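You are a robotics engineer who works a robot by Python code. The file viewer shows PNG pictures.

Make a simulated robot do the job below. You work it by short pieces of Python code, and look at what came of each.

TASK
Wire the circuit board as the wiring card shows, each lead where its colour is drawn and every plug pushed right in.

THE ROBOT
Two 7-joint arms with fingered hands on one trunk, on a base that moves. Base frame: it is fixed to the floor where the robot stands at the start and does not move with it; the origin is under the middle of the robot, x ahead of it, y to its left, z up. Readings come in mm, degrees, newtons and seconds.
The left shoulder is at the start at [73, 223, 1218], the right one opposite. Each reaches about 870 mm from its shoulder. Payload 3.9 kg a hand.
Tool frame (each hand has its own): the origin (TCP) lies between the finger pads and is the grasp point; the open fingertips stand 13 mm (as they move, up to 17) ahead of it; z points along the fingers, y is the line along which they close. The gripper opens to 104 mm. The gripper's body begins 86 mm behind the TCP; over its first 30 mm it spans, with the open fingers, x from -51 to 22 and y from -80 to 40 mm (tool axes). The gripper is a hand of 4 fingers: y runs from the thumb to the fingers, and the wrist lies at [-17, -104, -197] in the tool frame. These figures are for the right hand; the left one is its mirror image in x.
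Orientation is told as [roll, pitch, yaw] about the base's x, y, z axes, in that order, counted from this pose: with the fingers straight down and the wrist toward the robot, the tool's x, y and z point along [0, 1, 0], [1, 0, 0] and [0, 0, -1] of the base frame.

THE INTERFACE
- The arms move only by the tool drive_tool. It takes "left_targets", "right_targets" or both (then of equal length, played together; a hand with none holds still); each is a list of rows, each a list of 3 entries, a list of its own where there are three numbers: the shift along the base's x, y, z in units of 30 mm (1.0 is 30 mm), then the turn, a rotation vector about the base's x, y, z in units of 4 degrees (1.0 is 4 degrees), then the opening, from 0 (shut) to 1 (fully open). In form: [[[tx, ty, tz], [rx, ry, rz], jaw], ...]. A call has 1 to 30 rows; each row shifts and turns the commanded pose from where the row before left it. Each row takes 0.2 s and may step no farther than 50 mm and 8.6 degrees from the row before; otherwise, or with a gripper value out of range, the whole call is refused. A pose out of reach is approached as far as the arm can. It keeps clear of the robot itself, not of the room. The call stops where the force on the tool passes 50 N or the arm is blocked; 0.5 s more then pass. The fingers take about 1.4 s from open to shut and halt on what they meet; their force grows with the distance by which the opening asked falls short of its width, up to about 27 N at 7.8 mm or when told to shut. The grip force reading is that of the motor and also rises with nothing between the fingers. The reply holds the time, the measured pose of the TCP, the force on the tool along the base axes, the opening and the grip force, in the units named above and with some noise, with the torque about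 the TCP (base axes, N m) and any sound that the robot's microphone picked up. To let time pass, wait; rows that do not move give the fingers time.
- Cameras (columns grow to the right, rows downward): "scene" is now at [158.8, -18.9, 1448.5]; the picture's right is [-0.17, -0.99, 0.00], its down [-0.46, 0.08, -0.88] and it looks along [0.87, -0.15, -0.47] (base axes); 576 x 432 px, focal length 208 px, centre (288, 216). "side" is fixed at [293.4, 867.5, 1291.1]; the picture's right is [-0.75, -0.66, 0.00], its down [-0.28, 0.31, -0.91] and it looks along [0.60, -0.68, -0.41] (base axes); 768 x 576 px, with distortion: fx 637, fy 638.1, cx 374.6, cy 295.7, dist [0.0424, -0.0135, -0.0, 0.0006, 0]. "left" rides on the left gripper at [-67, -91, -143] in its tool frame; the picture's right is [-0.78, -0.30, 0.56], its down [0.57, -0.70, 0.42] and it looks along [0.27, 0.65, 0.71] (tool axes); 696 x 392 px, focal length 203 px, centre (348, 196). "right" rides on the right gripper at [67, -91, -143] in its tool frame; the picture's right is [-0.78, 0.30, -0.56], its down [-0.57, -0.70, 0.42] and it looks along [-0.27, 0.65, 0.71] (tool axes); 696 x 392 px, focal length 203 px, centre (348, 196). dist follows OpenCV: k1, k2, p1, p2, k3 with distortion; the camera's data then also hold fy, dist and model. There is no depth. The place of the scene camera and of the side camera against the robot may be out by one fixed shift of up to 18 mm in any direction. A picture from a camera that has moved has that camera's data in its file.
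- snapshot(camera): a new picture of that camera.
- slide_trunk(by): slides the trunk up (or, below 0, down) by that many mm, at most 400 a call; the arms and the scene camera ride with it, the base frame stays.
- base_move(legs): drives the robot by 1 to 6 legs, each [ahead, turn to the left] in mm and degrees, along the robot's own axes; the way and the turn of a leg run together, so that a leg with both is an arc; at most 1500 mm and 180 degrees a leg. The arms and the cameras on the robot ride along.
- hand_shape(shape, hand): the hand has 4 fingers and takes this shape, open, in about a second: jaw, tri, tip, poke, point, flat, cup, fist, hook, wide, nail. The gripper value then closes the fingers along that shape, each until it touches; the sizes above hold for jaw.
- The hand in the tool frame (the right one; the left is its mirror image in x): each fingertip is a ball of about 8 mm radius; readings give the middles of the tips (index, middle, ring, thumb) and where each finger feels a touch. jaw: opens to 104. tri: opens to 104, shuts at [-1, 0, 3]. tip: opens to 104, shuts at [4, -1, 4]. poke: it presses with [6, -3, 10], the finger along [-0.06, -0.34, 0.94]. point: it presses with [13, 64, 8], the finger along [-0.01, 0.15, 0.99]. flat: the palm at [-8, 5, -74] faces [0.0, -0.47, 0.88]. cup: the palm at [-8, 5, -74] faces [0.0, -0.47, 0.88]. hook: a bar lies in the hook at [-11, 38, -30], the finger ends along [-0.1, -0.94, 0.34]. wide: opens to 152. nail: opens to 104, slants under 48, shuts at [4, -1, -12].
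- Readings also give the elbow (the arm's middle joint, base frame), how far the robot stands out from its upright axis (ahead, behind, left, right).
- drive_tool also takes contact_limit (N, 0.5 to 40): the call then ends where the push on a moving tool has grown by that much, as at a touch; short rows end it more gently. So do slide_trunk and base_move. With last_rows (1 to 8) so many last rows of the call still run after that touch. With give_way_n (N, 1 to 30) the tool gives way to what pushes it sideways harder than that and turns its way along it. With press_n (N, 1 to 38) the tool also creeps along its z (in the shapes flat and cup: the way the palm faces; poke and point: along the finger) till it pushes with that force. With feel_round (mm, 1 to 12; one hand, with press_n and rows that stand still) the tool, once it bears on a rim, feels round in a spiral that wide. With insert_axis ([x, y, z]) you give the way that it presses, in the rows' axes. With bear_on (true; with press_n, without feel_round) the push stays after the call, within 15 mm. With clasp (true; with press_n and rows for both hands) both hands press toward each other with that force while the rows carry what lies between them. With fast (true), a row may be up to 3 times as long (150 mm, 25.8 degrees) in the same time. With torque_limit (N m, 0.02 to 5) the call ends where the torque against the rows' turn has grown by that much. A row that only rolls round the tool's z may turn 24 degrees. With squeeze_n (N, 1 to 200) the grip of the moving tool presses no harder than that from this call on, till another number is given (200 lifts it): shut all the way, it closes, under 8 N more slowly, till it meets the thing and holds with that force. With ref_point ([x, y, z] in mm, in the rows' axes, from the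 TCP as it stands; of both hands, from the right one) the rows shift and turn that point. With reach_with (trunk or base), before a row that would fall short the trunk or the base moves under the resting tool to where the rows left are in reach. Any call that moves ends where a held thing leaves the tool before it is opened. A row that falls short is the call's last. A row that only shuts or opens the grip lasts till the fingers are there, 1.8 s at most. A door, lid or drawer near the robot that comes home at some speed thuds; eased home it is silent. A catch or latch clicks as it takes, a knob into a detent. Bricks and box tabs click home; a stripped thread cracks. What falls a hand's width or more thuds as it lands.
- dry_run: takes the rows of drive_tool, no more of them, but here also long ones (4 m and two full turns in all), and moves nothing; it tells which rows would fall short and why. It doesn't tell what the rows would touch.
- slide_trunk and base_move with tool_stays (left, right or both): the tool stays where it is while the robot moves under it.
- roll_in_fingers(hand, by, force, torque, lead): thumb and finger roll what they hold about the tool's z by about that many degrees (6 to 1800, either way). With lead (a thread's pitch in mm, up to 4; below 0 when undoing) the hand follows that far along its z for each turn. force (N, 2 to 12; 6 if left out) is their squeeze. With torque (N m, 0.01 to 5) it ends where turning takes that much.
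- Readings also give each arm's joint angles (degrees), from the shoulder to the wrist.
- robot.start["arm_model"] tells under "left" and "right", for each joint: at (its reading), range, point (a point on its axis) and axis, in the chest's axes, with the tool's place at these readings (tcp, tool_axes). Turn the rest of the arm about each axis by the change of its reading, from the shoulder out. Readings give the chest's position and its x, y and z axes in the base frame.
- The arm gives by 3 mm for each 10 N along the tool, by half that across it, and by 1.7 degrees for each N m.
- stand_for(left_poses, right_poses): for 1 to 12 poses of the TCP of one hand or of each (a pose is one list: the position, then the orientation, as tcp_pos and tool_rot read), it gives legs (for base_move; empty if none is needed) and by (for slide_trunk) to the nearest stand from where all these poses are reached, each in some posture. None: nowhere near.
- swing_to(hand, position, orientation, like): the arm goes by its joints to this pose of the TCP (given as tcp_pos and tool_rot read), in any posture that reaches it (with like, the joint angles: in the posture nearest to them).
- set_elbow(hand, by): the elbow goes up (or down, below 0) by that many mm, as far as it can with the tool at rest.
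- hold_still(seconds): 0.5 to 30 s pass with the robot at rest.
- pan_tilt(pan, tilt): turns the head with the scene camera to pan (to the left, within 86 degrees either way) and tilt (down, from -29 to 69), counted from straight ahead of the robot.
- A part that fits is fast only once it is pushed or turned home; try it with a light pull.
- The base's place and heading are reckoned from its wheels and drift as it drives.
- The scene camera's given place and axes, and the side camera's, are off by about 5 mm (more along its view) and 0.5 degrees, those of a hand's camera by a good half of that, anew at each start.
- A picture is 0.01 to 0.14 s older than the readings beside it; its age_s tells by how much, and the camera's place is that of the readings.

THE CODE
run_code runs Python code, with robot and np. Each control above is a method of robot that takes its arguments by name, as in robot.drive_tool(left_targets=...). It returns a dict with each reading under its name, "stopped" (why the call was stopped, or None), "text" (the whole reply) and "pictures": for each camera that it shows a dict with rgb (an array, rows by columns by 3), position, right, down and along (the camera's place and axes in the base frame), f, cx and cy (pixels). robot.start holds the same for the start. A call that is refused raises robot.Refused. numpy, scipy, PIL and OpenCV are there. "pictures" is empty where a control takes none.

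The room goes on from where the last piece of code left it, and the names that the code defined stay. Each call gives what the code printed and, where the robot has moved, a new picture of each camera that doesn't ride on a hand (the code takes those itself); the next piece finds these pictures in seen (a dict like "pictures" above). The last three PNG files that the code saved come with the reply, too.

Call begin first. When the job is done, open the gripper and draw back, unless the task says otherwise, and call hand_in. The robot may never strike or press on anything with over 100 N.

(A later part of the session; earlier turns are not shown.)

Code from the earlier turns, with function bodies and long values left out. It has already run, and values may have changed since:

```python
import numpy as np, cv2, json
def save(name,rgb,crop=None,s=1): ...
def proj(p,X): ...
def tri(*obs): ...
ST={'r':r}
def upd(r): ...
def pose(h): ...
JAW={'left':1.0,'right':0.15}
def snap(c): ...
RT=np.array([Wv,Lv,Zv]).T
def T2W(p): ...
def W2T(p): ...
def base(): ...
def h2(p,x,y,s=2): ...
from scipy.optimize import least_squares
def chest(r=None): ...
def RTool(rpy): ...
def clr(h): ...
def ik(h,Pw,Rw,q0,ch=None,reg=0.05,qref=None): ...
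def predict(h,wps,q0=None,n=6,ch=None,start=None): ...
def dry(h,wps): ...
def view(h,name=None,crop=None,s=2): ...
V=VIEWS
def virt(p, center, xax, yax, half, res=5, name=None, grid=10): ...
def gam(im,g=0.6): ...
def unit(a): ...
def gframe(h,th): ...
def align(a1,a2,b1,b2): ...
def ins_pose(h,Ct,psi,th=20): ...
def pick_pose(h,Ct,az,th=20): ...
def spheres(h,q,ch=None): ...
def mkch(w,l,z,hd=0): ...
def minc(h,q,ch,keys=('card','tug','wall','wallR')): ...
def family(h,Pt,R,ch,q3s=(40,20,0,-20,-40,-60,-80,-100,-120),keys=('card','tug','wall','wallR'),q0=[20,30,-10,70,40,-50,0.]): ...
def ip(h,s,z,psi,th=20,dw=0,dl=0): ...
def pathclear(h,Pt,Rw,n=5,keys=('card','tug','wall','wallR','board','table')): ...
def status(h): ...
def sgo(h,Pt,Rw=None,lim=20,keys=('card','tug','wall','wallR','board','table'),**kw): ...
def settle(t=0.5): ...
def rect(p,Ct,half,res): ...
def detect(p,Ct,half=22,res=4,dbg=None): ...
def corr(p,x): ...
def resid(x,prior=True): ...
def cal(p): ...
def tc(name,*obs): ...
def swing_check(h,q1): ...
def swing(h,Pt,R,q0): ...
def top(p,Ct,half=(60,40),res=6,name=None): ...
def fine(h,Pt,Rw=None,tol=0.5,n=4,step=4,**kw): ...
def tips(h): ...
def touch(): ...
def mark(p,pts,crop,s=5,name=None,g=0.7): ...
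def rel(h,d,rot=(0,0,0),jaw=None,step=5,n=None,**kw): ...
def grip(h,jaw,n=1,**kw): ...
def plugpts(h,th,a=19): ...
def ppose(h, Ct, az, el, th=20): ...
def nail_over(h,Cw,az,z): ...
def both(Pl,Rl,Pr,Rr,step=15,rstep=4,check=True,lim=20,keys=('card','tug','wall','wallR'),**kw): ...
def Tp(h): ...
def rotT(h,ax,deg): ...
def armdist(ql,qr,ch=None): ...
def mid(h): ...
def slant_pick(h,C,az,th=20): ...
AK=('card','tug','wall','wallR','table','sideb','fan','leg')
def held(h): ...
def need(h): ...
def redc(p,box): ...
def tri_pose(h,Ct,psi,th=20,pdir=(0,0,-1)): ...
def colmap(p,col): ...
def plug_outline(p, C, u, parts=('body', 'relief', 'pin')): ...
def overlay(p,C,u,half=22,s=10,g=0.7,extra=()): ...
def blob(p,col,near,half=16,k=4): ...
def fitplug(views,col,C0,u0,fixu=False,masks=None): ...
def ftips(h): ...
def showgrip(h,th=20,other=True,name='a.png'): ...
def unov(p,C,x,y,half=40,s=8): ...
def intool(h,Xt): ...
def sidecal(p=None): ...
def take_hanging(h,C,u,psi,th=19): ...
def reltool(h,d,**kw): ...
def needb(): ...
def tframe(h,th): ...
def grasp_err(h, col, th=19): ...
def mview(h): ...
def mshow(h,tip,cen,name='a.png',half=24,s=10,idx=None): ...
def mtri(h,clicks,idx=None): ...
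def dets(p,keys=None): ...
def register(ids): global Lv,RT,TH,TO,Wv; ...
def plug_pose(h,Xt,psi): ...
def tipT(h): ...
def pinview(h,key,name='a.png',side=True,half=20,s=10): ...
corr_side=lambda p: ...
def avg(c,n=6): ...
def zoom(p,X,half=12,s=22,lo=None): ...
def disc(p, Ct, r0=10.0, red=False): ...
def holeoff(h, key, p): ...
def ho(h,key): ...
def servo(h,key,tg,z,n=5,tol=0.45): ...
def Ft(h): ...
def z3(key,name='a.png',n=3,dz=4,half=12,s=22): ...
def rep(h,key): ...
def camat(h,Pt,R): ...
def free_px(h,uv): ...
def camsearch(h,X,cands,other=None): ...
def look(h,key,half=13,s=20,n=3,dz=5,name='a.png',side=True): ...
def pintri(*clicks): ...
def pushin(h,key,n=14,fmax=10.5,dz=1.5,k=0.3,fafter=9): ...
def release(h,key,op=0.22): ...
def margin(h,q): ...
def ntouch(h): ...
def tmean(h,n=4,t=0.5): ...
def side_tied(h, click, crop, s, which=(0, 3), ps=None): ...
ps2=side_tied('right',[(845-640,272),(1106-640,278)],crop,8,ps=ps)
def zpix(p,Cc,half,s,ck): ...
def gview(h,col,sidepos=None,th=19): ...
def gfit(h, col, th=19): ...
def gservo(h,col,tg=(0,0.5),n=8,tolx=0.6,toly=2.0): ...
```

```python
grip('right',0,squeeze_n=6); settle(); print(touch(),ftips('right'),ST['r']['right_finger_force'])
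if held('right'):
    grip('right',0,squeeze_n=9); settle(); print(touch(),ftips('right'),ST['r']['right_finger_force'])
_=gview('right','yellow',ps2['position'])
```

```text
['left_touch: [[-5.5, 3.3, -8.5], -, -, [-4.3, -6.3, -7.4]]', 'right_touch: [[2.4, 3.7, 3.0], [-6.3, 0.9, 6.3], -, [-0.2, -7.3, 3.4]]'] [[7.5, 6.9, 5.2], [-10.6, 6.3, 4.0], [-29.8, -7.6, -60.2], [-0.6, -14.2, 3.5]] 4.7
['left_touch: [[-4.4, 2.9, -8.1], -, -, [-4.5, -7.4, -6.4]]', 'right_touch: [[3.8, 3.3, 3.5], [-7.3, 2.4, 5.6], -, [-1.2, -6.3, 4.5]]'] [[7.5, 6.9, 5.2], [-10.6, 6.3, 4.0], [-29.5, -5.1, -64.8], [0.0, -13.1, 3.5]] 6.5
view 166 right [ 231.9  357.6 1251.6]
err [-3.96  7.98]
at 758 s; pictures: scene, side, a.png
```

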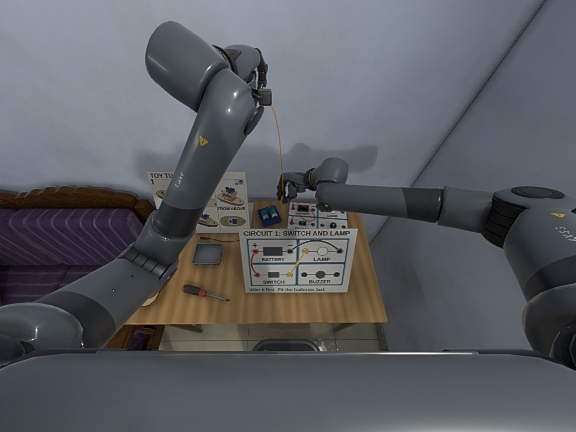

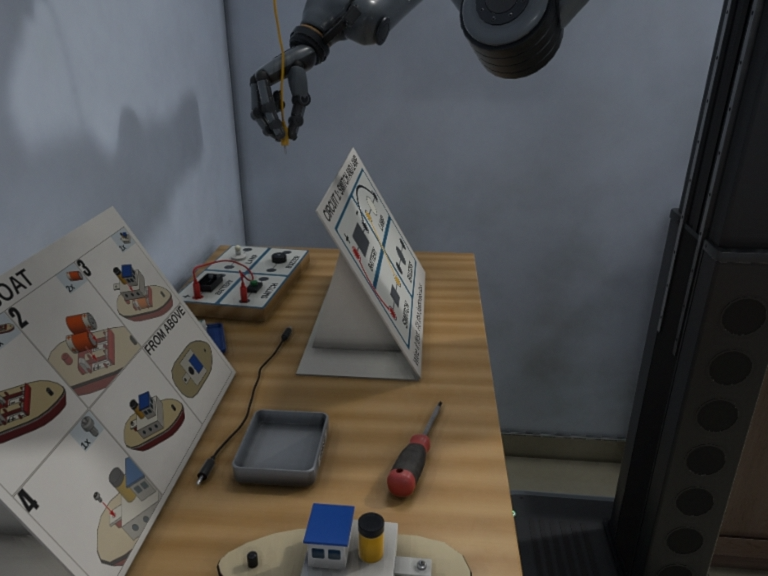

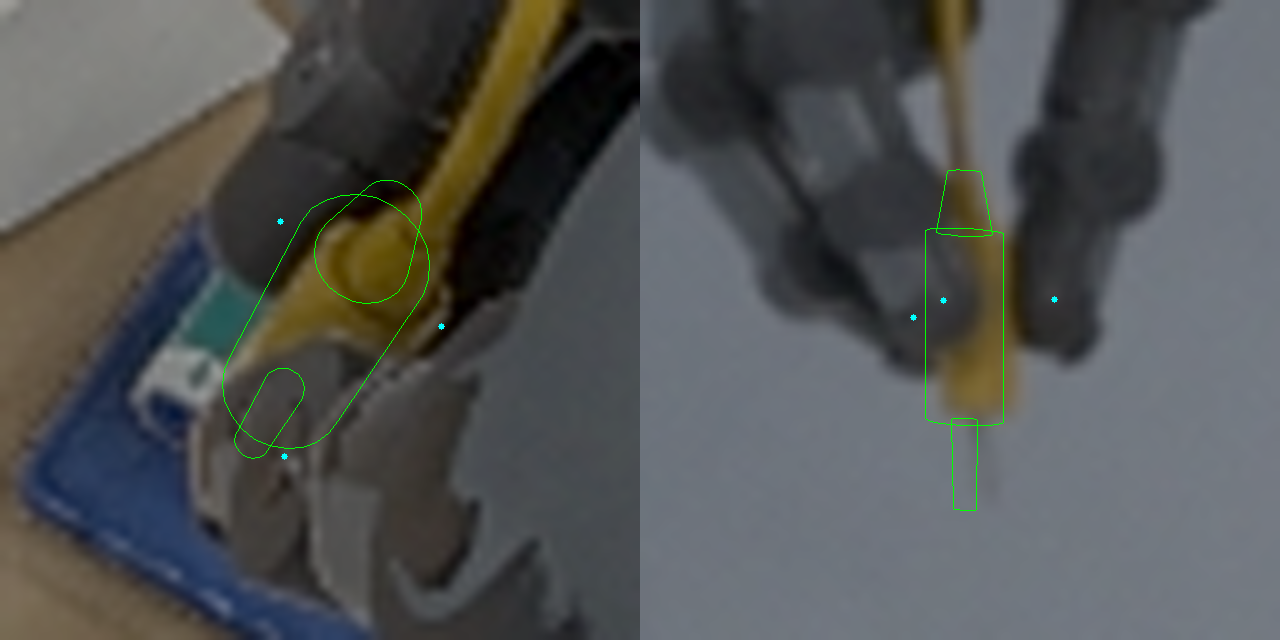

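```python
grip('right',0,squeeze_n=12); settle(); print(touch(),ftips('right'),ST['r']['right_finger_force']); need('right')
Rr=RTool([19,0,30])
both([370,540,1330],RTool([0,-20,-20]),[370,340,1200],Rr,step=8,rstep=2); need('right'); print(touch())
print(armdist(ST['r']['left_joint angles'],ST['r']['right_joint angles']))
both([370,560,1200],RTool([0,-10,-25]),[390,330,1320],Rr,step=8,rstep=2); need('right'); print(touch())
pl=view('left');pr=view('right')
save('a.png',np.vstack([gam(pl['rgb'],0.75),gam(pr['rgb'],0.75)]),s=1.5)
```

```text
['left_touch: [[-4.2, 3.0, -7.7], -, -, [-4.1, -7.7, -6.4]]', 'right_touch: [[4.0, 2.8, 3.1], [-7.2, 1.7, 7.6], -, [0.1, -6.3, 4.2]]'] [[7.7, 6.7, 3.9], [-10.2, 5.8, 3.1], [-29.5, -5.1, -64.8], [0.0, -13.1, 3.5]] 8.1
left T [ 370.5  541.4 1331.1] [  0.  -20.  -20.1] clear (207, 'wall', 'ring') q [ 25  23 -11 120  24 -79  13] F [ 0.  -0.6  0. ] w 4.2 g 5.1
right T [ 369.3  338.3 1202.8] [19.4  0.1 29.5] clear (176, 'wall', 'ring') q [ 72  57 -81 100  80 -34  38] F [ 0.1 -0.5 -0.2] w 2.2 g 7.3
['left_touch: [[-5.4, 3.1, -8.1], -, -, [-3.5, -7.2, -8.3]]', 'right_touch: [[4.5, 2.5, 2.6], [-7.0, 1.3, 5.6], -, [-0.5, -6.1, 3.5]]']
(185, 'index', 'index')
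left T [ 369.1  559.5 1198.6] [ -0.1 -10.  -25.3] clear (200, 'card', 'thumb') q [ 18  25 -14 109  30 -70   3] F [-0.1 -0.6  0.3] w 4.2 g 4.8
right T [ 388.   330.8 1318.3] [19.  -0.4 30. ] clear (155, 'wall', 'ring') q [ 79  60 -73  98  93 -46  31] F [-0.2 -0.5  0.1] w 2.2 g 8.5
['left_touch: [[-4.8, 3.5, -7.8], -, -, [-3.4, -6.3, -8.0]]', 'right_touch: [[4.1, 3.2, 2.4], [-7.3, 1.6, 6.3], -, [0.9, -5.9, 3.4]]']
view 167 left [ 237.1  547.9 1323.4]
view 168 right [ 301.5  300.5 1473.9]
at 767 s; pictures: scene, side, a.png
```

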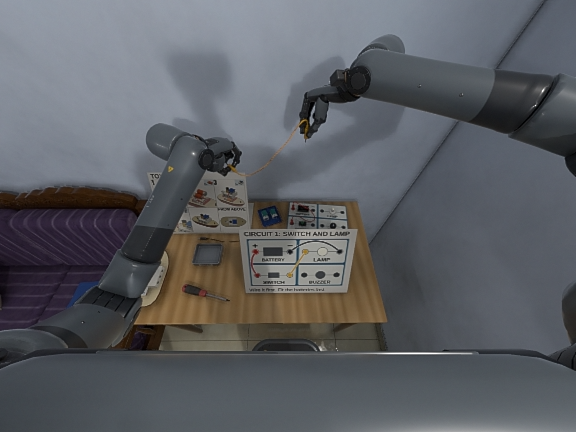

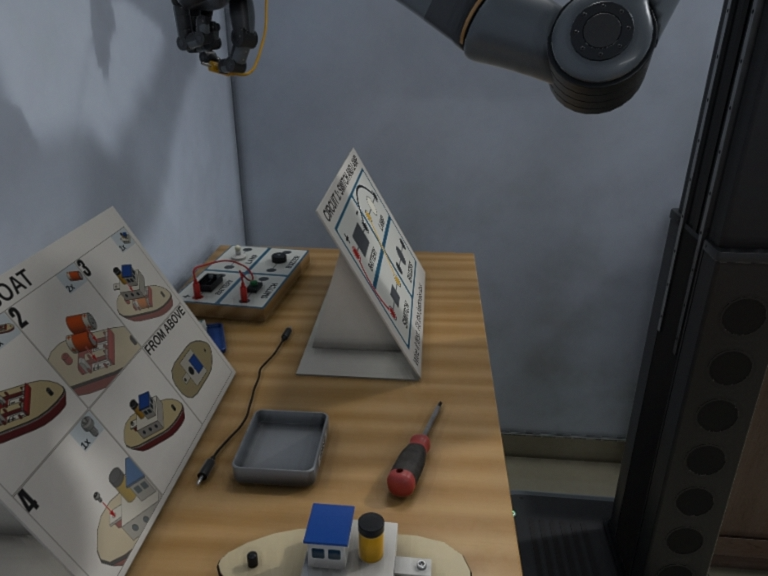

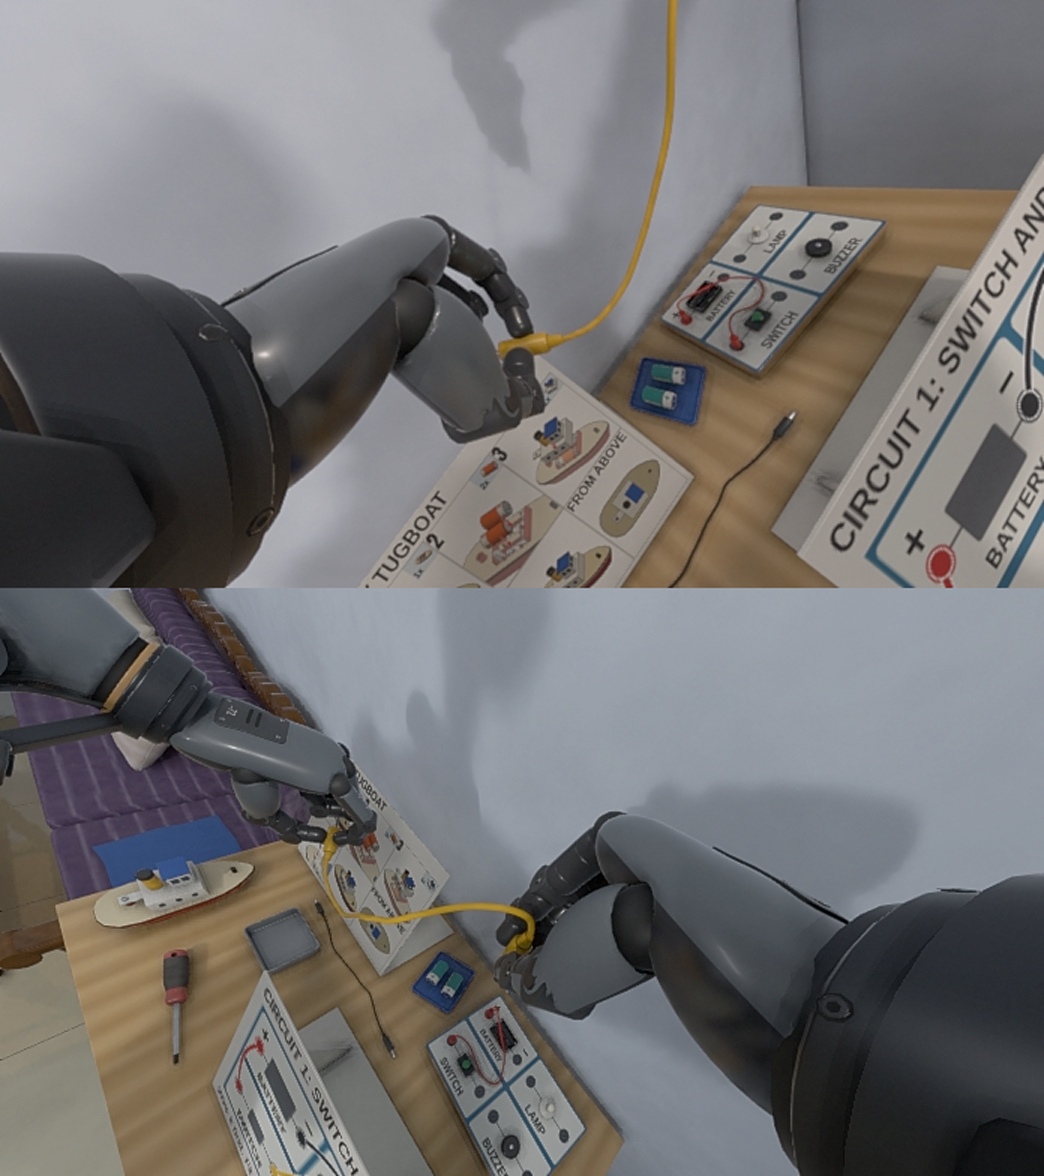

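```python
Rl=RTool([-22,0,-25]); q=predict('left',[([375,465,1100],Rl)]); print(armdist(q,ST['r']['right_joint angles']))
sgo('left',[375,465,1100],Rl,step=8,rstep=2); need('right')
grip('left',0.35,squeeze_n=12); need('right')
sgo('left',[385,540,1110],RTool([-19,0,-30]),step=10)
r=upd(robot.hand_shape(shape='tri',hand='left')); JAW['left']=1.0; grip('left',0.38)
sgo('left',*tri_pose('left',[400,480,1060],-30,19),step=10)
settle(4); need('right'); print(touch())
pl=view('left');pr=view('right'); ps=sidecal()
save('a.png',np.vstack([gam(pl['rgb'],0.75),gam(pr['rgb'],0.75)]),s=1.5)
```

```text
-> [375, 465, 1100] err 0.0 q [ 26.  14. -16.  85.  42. -67.   4.] {}
(189, 'cam', 'thumb')
left T [ 373.3  464.  1100.3] [-22.1   0.1 -24.9] clear (127, 'card', 'thumb') q [ 26  15 -16  85  42 -67   4] F [-0.6  0.6 -0.6] w 4.2 g 5.4
left T [ 388.1  542.  1109.8] [-18.8   0.2 -29.9] clear (138, 'tug', 'ring') q [ 28  22 -12  82  52 -71  -8] F [ 0.   0.9 -0.1] w 35.3 g 0.1
left T [ 399.2  483.4 1064.1] [-19.1  -0.2 -30.4] clear (111, 'tug', 'ring') q [ 31  16 -17  72  48 -63  -9] F [-1.  -0.1  0. ] w 39.7 g 0.0
['right_touch: [[4.2, 2.6, 2.8], [-7.7, 2.8, 7.6], -, [-0.1, -6.4, 3.0]]']
view 169 left [ 311.8  515.3 1219.1]
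view 170 right [ 301.4  300.1 1473.7]
at 784 s; pictures: scene, side, a.png
```

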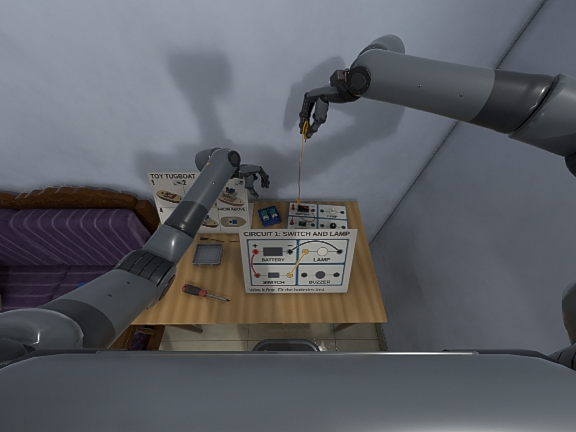

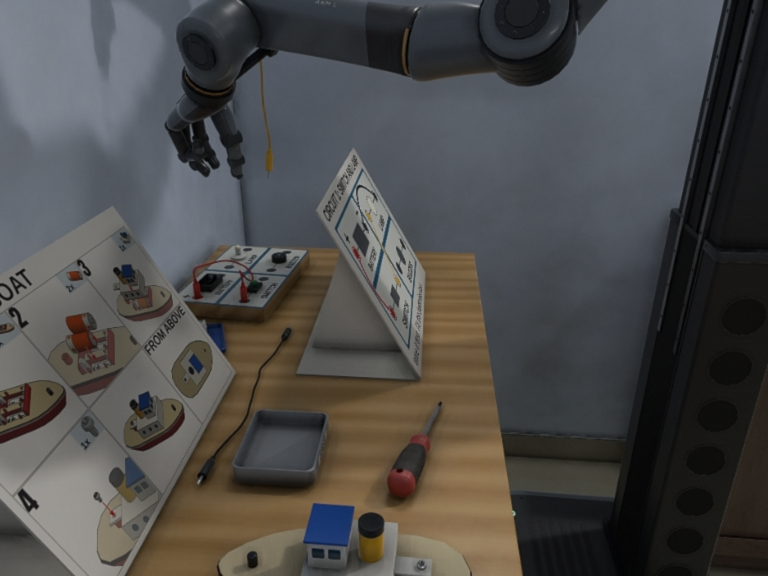

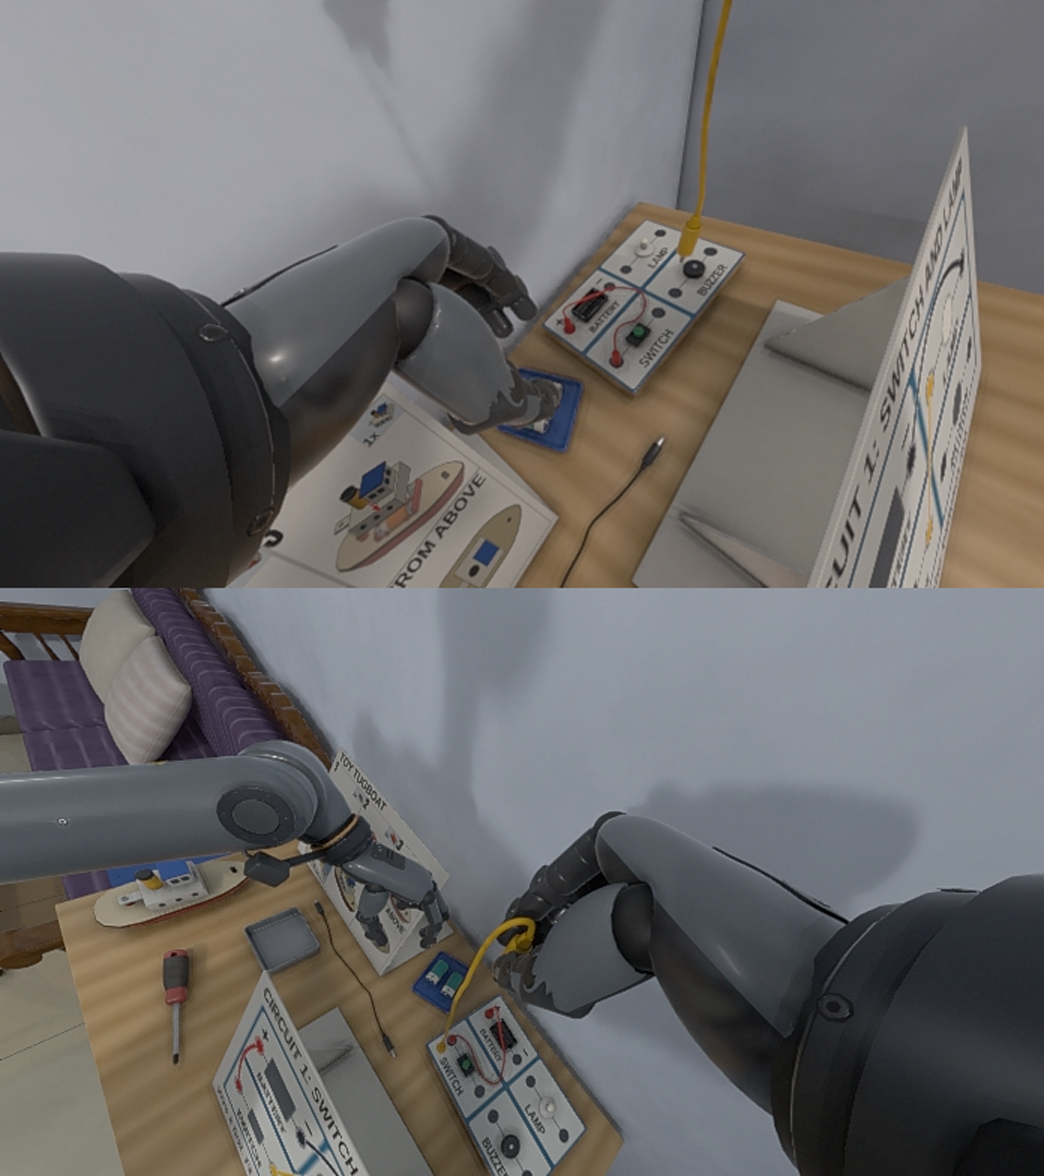

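```python
X,e=tri(h2(cal(pl),689,239,1.5),h2(cal(pr),442,458,1.5),(ps,269.5,161)); C=W2T(X); print(C,e)
vs=[]
for d,psi in (([0,90,6],-55),([55,75,6],-8),([28,50,4],-30)):
    sgo('left',*tri_pose('left',C+d,psi,19),step=12); settle(); vs.append(cal(view('left')))
C,u=fitplug(vs,'yellow',C,[0,0,-1]); print(C,u)
save('a.png',np.hstack([overlay(p,C,u,22,8) for p in vs+[sidecal(),cal(view('right'))]])); need('right')
```

```text
[ 365.8  341.8 1042.7] [2.2, 2.0, 1.3]
left T [ 365.4  433.4 1053.4] [-19.   -0.1 -55. ] clear (100, 'card', 'thumb') q [ 38  13 -21  62  61 -71 -31] F [-0.1 -0.3  0. ] w 39.7 g 0.1
view 171 left [ 299.2  497.7 1209.2]
left T [ 419.7  417.8 1053. ] [-19.2   0.   -8. ] clear (131, 'tug', 'ring') q [ 32  12 -30  70  25 -50  32] F [ 0.1  0.6 -0.2] w 39.7 g 0.1
view 172 left [ 327.4  413.2 1208.8]
left T [ 394.7  392.8 1048.8] [-18.7   0.1 -29.8] clear (117, 'card', 'thumb') q [ 36  15 -33  69  47 -53   6] F [-1.3  1.2 -0.4] w 39.7 g 0.1
view 173 left [ 308.4  422.3 1206.5]
[ 366.51  337.86 1038.85] [ 0.138 -0.105 -0.985]
view 174 right [ 301.6  300.1 1474.1]
at 790 s; pictures: scene, side, a.png
```

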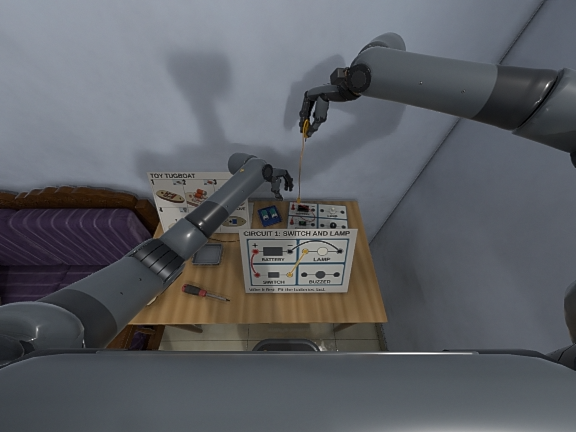

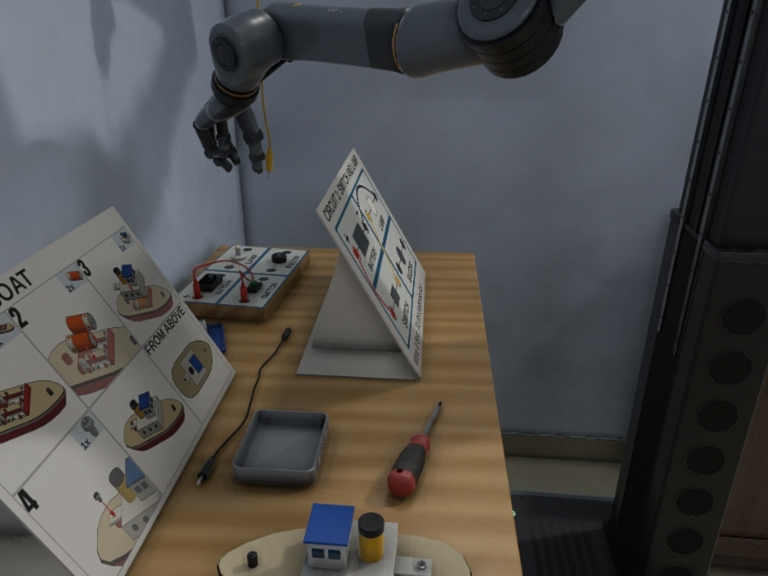

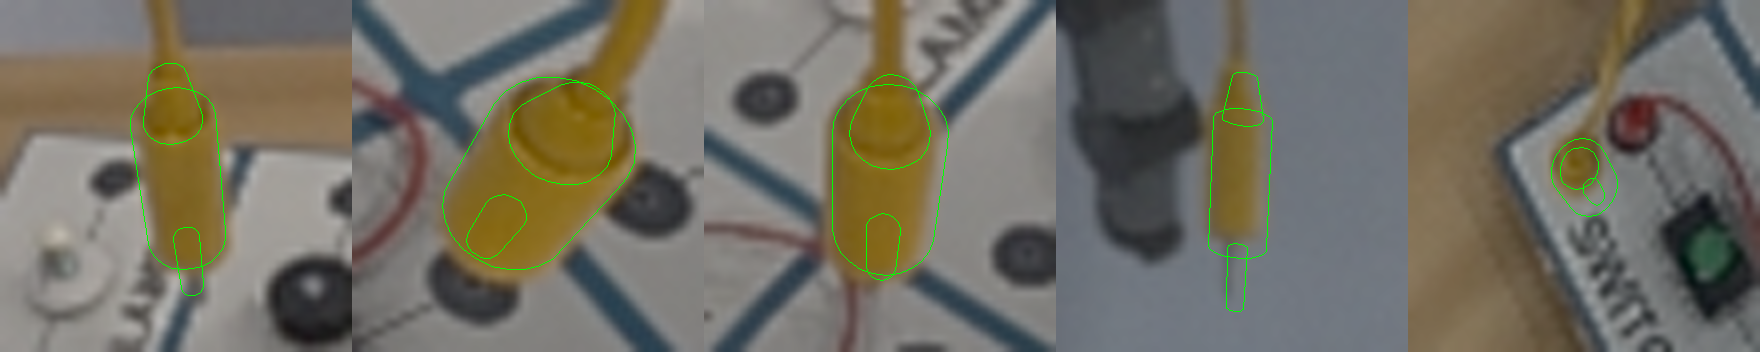

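```python
u=unit(np.array([0.10,-0.02,-0.995])); C=C+[0.3,0.5,0.5]
im=take_hanging('left',C,u,-30); grip('left',0.26); settle(1); print(gfit('left','yellow'))
p,q,Ci=gview('left','yellow',ps2['position'])
```

```text
left T [ 388.8  379.9 1045.3] [-17.   -5.4 -30.4] clear (108, 'card', 'thumb') q [ 32  14 -34  73  43 -48   6] F [-0.2  0.3  0. ] w 39.7 g 0.1
left T [ 365.7  341.  1047.5] [-17.1  -5.7 -29.9] clear (87, 'card', 'thumb') q [ 30  12 -38  76  36 -47  13] F [-0.4  0.4  0.3] w 39.7 g 0.0
view 175 left [ 264.   374.1 1193.3]
[2.39 1.81]
view 176 left [ 264.1  374.2 1193.2]
err [2.3  0.98]
at 797 s; pictures: scene, side, a.png
```

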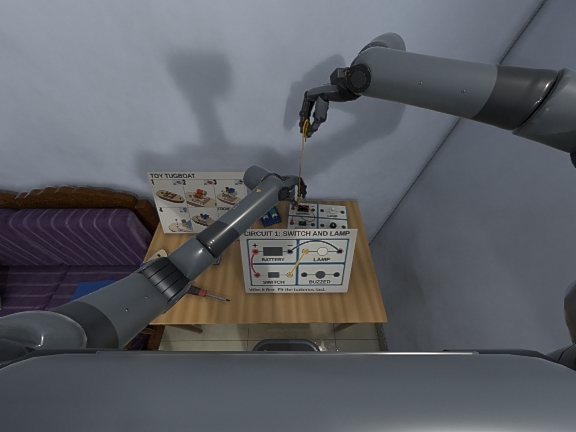

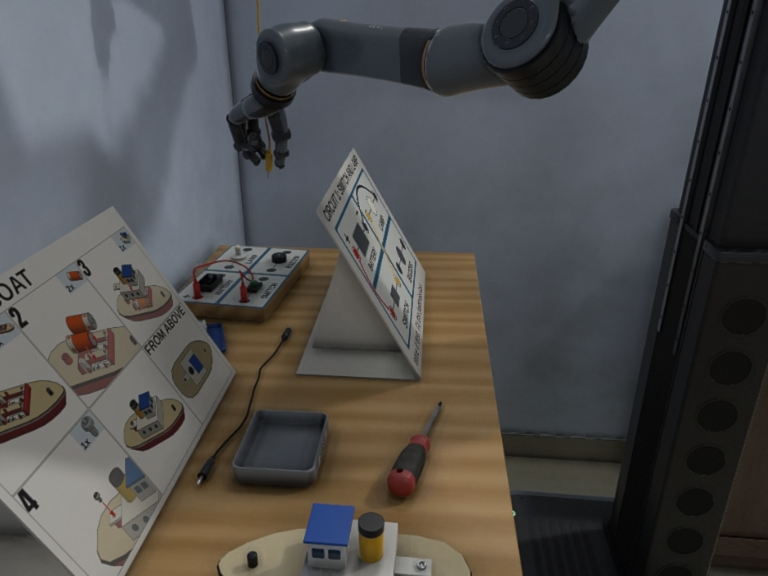

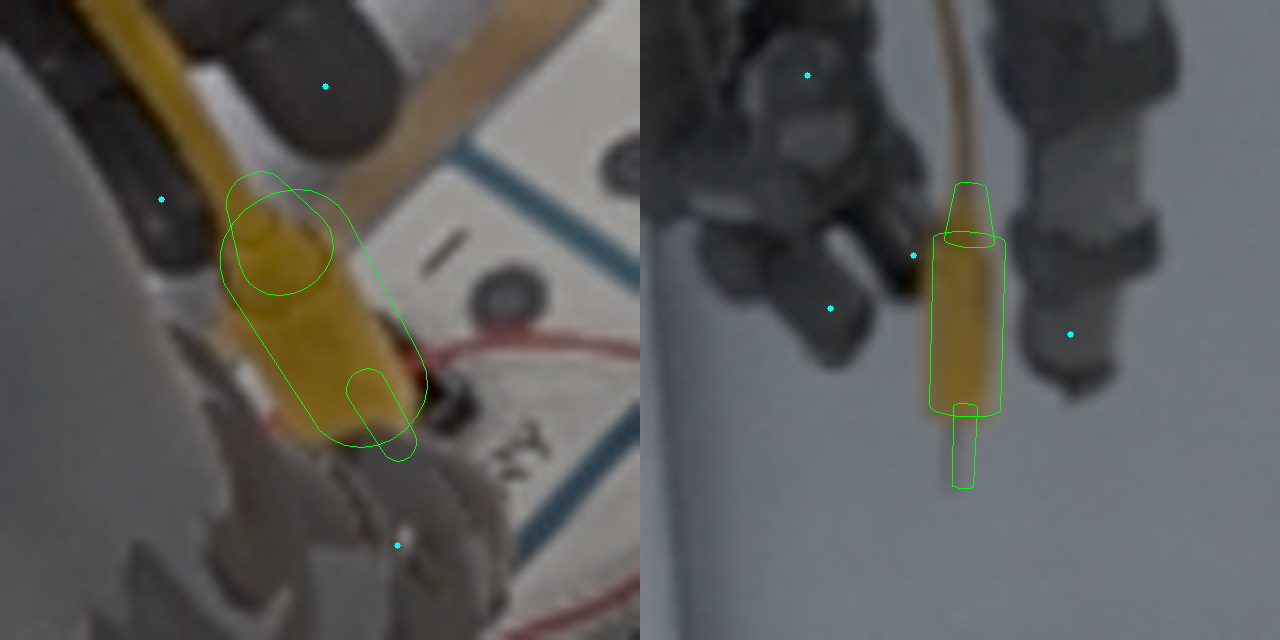

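```python
ok=gservo('left','yellow',tg=(-0.1,1.2),tolx=0.55); print(ok)
p,q,Ci=gview('left','yellow',ps2['position'])
import shutil; shutil.copy('a.png','b.png')
if ok:
    grip('left',0,squeeze_n=6); settle(); print(touch(),ftips('left'),ST['r']['left_finger_force'])
    if held('left'):
        grip('left',0,squeeze_n=9); settle(); print(touch(),ftips('left'),ST['r']['left_finger_force'])
    _=gview('left','yellow',ps2['position'])
```

```text
[2.53 0.67]
  [1.53 0.83]
  [1.6  1.09]
  [ 0.72 -0.15]
  [ 2.32 -0.45]
  [-0.68  0.07]
  [-0.53  0.2 ]
True
view 177 left [ 265.3  376.4 1191.5]
err [-0.82  1.34]
['left_touch: [[-3.9, 4.5, 2.5], [5.7, 4.2, 6.2], -, [0.2, -4.0, 3.8]]', 'right_touch: [[4.7, 3.2, 3.4], [-7.4, 2.9, 6.4], -, [0.2, -6.7, 3.0]]'] [[-8.5, 10.0, 3.7], [10.1, 8.2, 3.0], [30.0, -6.2, -61.5], [0.8, -11.4, 1.5]] 4.6
['left_touch: [[-3.3, 4.2, 2.6], [6.2, 3.5, 7.0], -, [0.1, -4.0, 3.4]]', 'right_touch: [[3.8, 2.8, 3.2], [-7.0, 1.9, 5.8], -, [-0.2, -6.1, 3.1]]'] [[-8.5, 10.0, 3.7], [11.7, 7.6, 3.2], [30.6, -4.3, -63.8], [0.2, -9.6, 1.8]] 8.8
view 178 left [ 265.3  376.4 1191.4]
err [ 1.92 12.48]
at 807 s; pictures: scene, side, b.png, a.png
```

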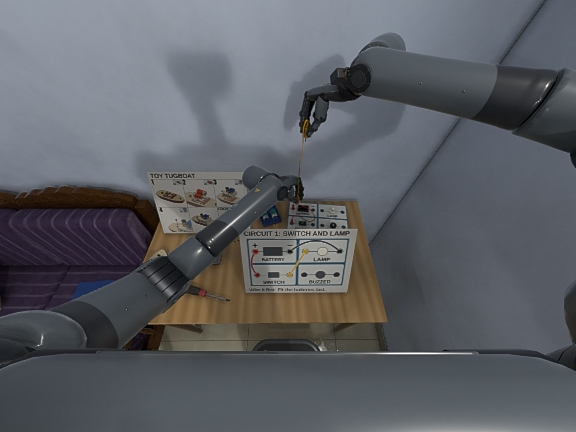

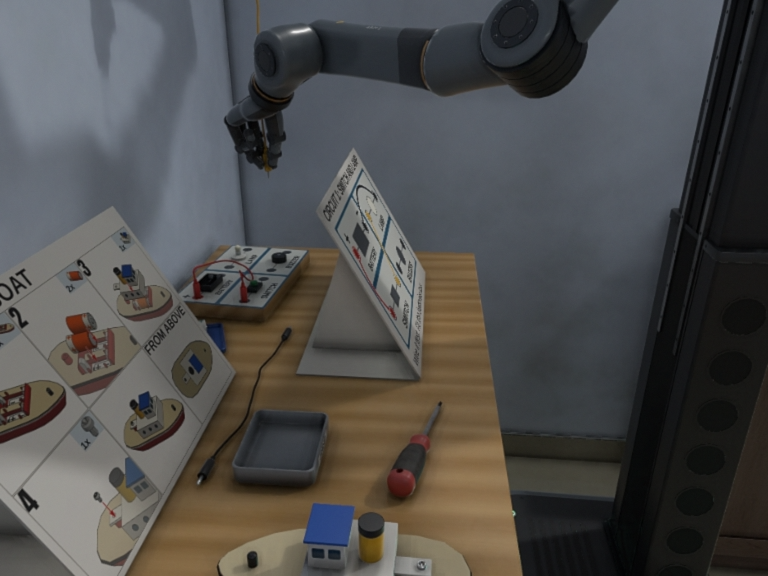

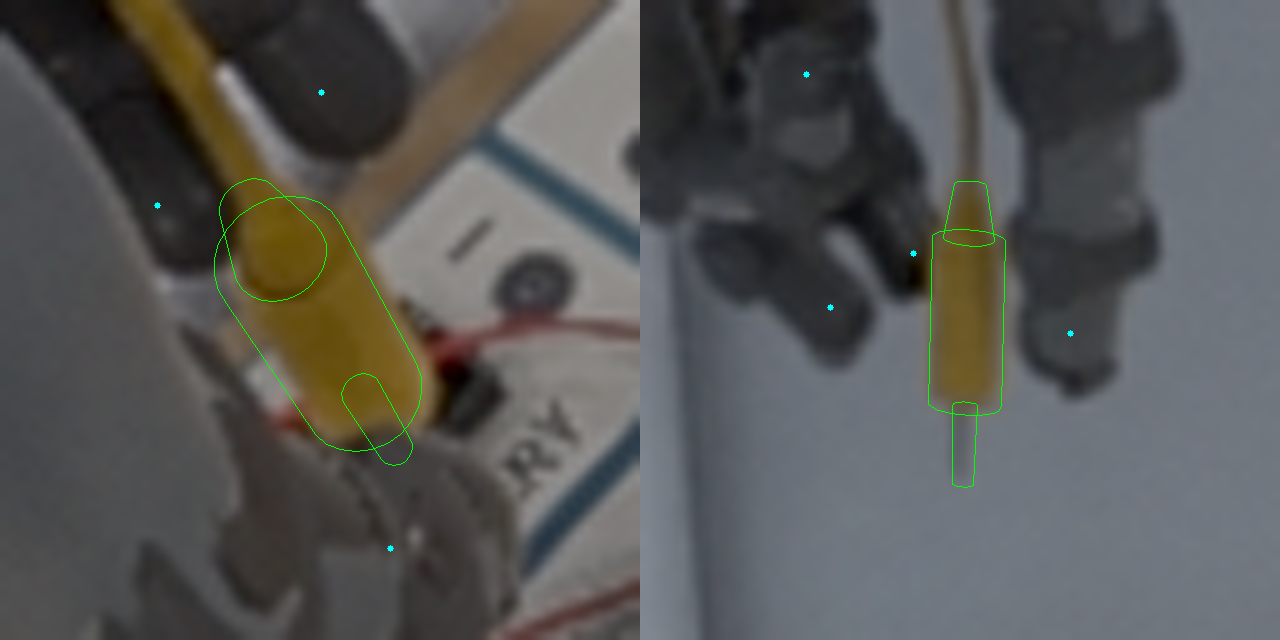

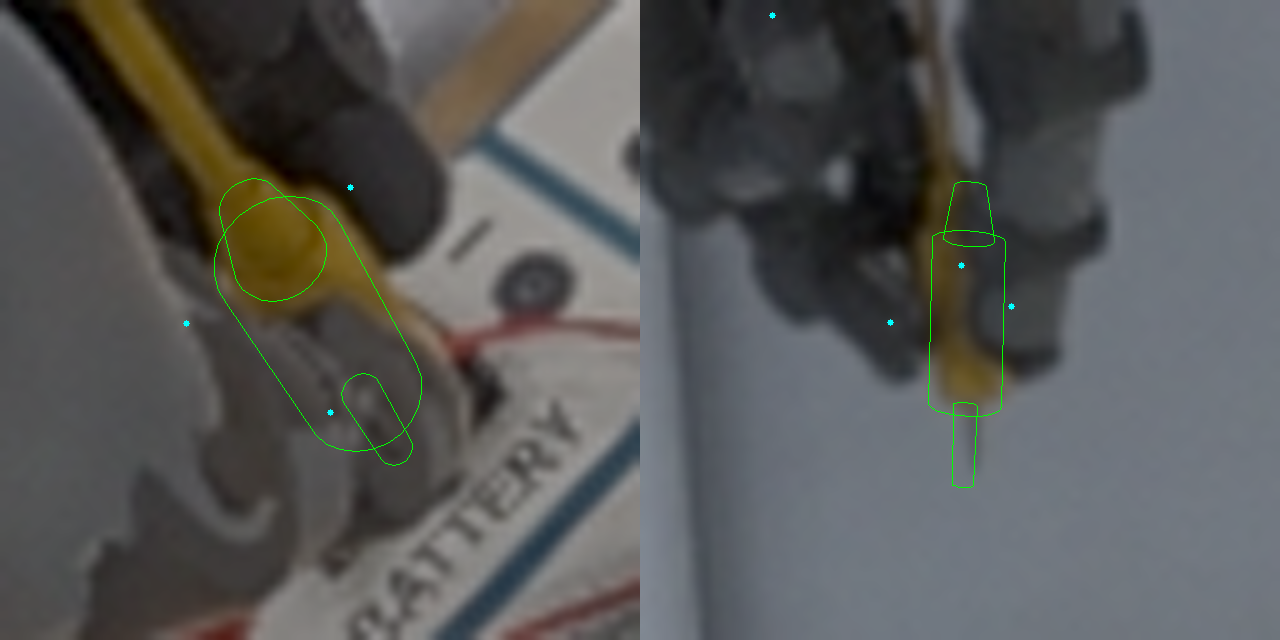

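```python
grip('left',0,squeeze_n=12); settle(); print(touch(),ftips('left'),ST['r']['left_finger_force']); needb()
both([365,450,1130],RTool([-15,0,-35]),[375,300,1270],RTool([19,0,35]),step=8,rstep=2); needb()
both([350,480,1150],RTool([-10,0,-40]),[350,300,1150],RTool([15,0,35]),step=8,rstep=2); needb()
print(armdist(ST['r']['left_joint angles'],ST['r']['right_joint angles']))
r=upd(robot.set_elbow(hand='left',by=120)); status('left'); print(W2T(r['left_elbow']),W2T(r['right_elbow'])); needb()
pl=view('left');pr=view('right')
save('a.png',np.vstack([gam(pl['rgb'],0.75),gam(pr['rgb'],0.75)]),s=1.5)
c0,C0=chest()
for d in (70,140,213):
    ch=(c0+C0[:,0]*d,C0)
    for h in ('left','right'):
        q,e=ik(h,*pose(h),ST['r'][h+'_joint angles'],ch); print(d,h,q.round(0),round(e,1),minc(h,q,ch,AK))
```

```text
['left_touch: [[-4.5, 4.7, 2.3], [6.2, 3.4, 6.0], -, [1.3, -4.3, 3.7]]', 'right_touch: [[4.0, 2.2, 3.1], [-6.3, 1.8, 5.6], -, [0.2, -5.4, 3.0]]'] [[-8.1, 8.8, 3.8], [11.7, 7.1, 4.1], [30.6, -4.3, -63.8], [0.2, -9.6, 1.8]] 12.5
left T [ 363.7  450.4 1132.5] [-15.3  -0.1 -35.1] clear (147, 'card', 'thumb') q [ 32  28 -30  92  52 -65   7] F [ 0.2  0.4 -0.3] w 2.1 g 11.8
right T [ 375.8  300.4 1270.7] [18.8 -0.2 35. ] clear (159, 'wallR', 'upper') q [ 74  63 -73  99  98 -43  19] F [ 0.3 -0.2 -0.6] w 1.5 g 9.0
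left T [ 350.4  478.8 1148.5] [-10.    0.1 -39.9] clear (154, 'card', 'thumb') q [ 30  33 -29  98  54 -68   2] F [ 0.  -0.8  0.6] w 2.1 g 11.4
right T [ 347.2  299.3 1149.9] [15.2  0.4 35. ] clear (155, 'card', 'thumb') q [ 66  60 -82 101  78 -31  28] F [0.2 0.3 0.6] w 1.2 g 8.2
(112, 'index', 'index')
left T [ 350.8  479.1 1148.4] [-10.    0.1 -39.9] clear (154, 'card', 'thumb') q [ 50  56 -62 100  71 -44  16] F [-0.7  0.3 -0.3] w 2.4 g 12.3
[  27.3  799.9 1391.8] [  48.1  -27.1 1454.6]
view 179 left [ 255.9  506.8 1301. ]
view 180 right [ 259.4  269.6 1306. ]
70 left [ 42.  63. -60. 117.  61. -44.  27.] 0.0 (154, 'card', 'thumb')
70 right [ 59.  68. -80. 117.  62. -32.  41.] 0.1 (125, 'wallR', 'upper')
140 left [ 33.  69. -58. 130.  50. -44.  35.] 0.1 (154, 'card', 'thumb')
140 right [ 48.  75. -77. 130.  48. -34.  51.] 0.1 (99, 'wallR', 'upper')
213 left [ 20.  75. -55. 142.  38. -45.  41.] 0.1 (154, 'card', 'thumb')
213 right [ 36.  80. -74. 142.  33. -36.  59.] 0.1 (80, 'wallR', 'upper')
at 817 s; pictures: scene, side, a.png
```

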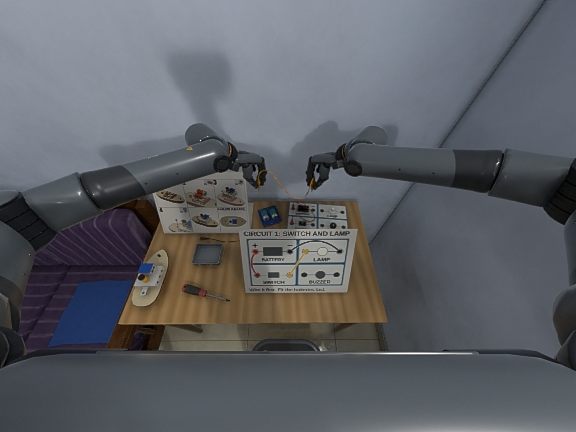

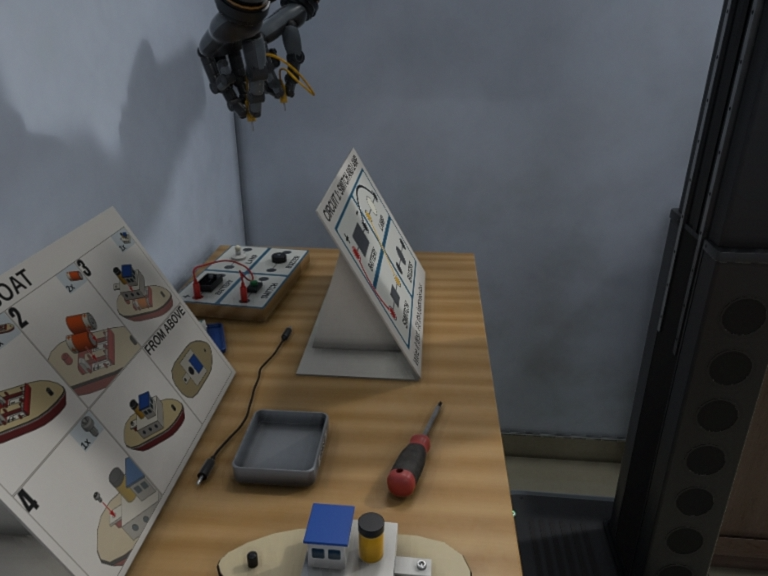

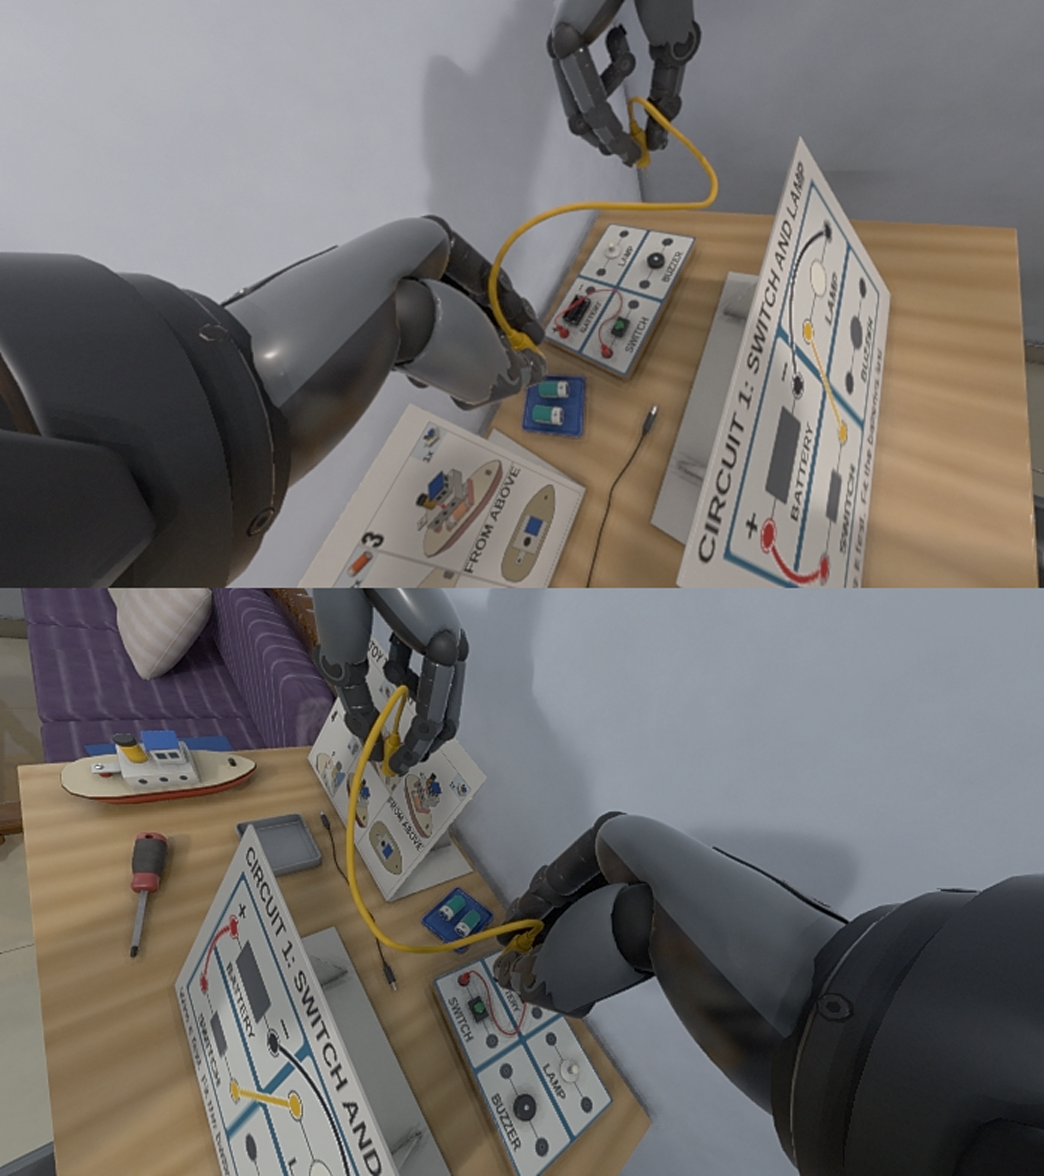

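```python
both([220,480,1170],RTool([-10,0,-40]),[220,300,1170],RTool([15,0,35]),step=10,rstep=2); needb()
c0,C0=chest()
for d in (0,70,140,213):
    ch=(c0+C0[:,0]*d,C0); print(d,[minc(h,ST['r'][h+'_joint angles'],ch,AK) for h in ('left','right')])
r=upd(robot.base_move(legs=[[212,0]])); print(r['stopped']); base(); needb()
r=upd(robot.slide_trunk(by=-70)); print(r['stopped']); status('left'); status('right'); needb()
settle(1); pl=view('left');pr=view('right'); register([len(V)-2,len(V)-1]); base()
save('a.png',np.vstack([gam(pl['rgb'],0.75),gam(pr['rgb'],0.75)]),s=1.5)
```

```text
left T [ 223.2  481.2 1169.1] [ -9.9   0.  -40.3] clear (162, 'card', 'thumb') q [ 39  72 -59 130  56 -44  34] F [-0.1  0.4 -1. ] w 1.9 g 11.9
right T [ 219.8  303.8 1173.7] [15.   0.2 35. ] clear (103, 'wallR', 'upper') q [ 57  76 -81 131  53 -33  52] F [-0.1 -0.  -0.4] w 2.4 g 8.3
0 [(162, 'card', 'thumb'), (103, 'wallR', 'upper')]
70 [(158, 'card', 'thumb'), (103, 'wallR', 'upper')]
140 [(180, 'card', 'thumb'), (103, 'wallR', 'upper')]
213 [(109, 'wall', 'ring'), (103, 'wallR', 'upper')]
None
base w,l,head [-42.5 389.1] 0.0 out [540.0, 241.0, 538.0, 541.0] chest [759.8, -21.0, 1473.6]
None
left T [ 436.5  481.1 1099.6] [ -9.9   0.  -40.2] clear (109, 'wall', 'ring') q [ 38  72 -59 130  56 -44  34] F [-0.6  0.2 -0.1] w 1.6 g 12.0
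right T [ 433.3  303.6 1102.6] [14.9  0.1 35.2] clear (103, 'wallR', 'upper') q [ 57  77 -81 131  52 -33  52] F [-0.1 -0.3 -1.1] w 2.4 g 8.5
view 181 left [ 340.7  506.7 1250.4]
view 182 right [ 343.3  275.5 1257.6]
181 left 6 [-0.7 -3.1  0. ]
182 right 5 [-2.2  0.6  0. ]
frame [1024.7 -306.1    0. ] 36.35
base w,l,head [-41.5 389.4] 0.1 out [544.0, 241.0, 538.0, 541.0] chest [764.4, -19.5, 1404.6]
at 825 s; pictures: scene, side, a.png
```

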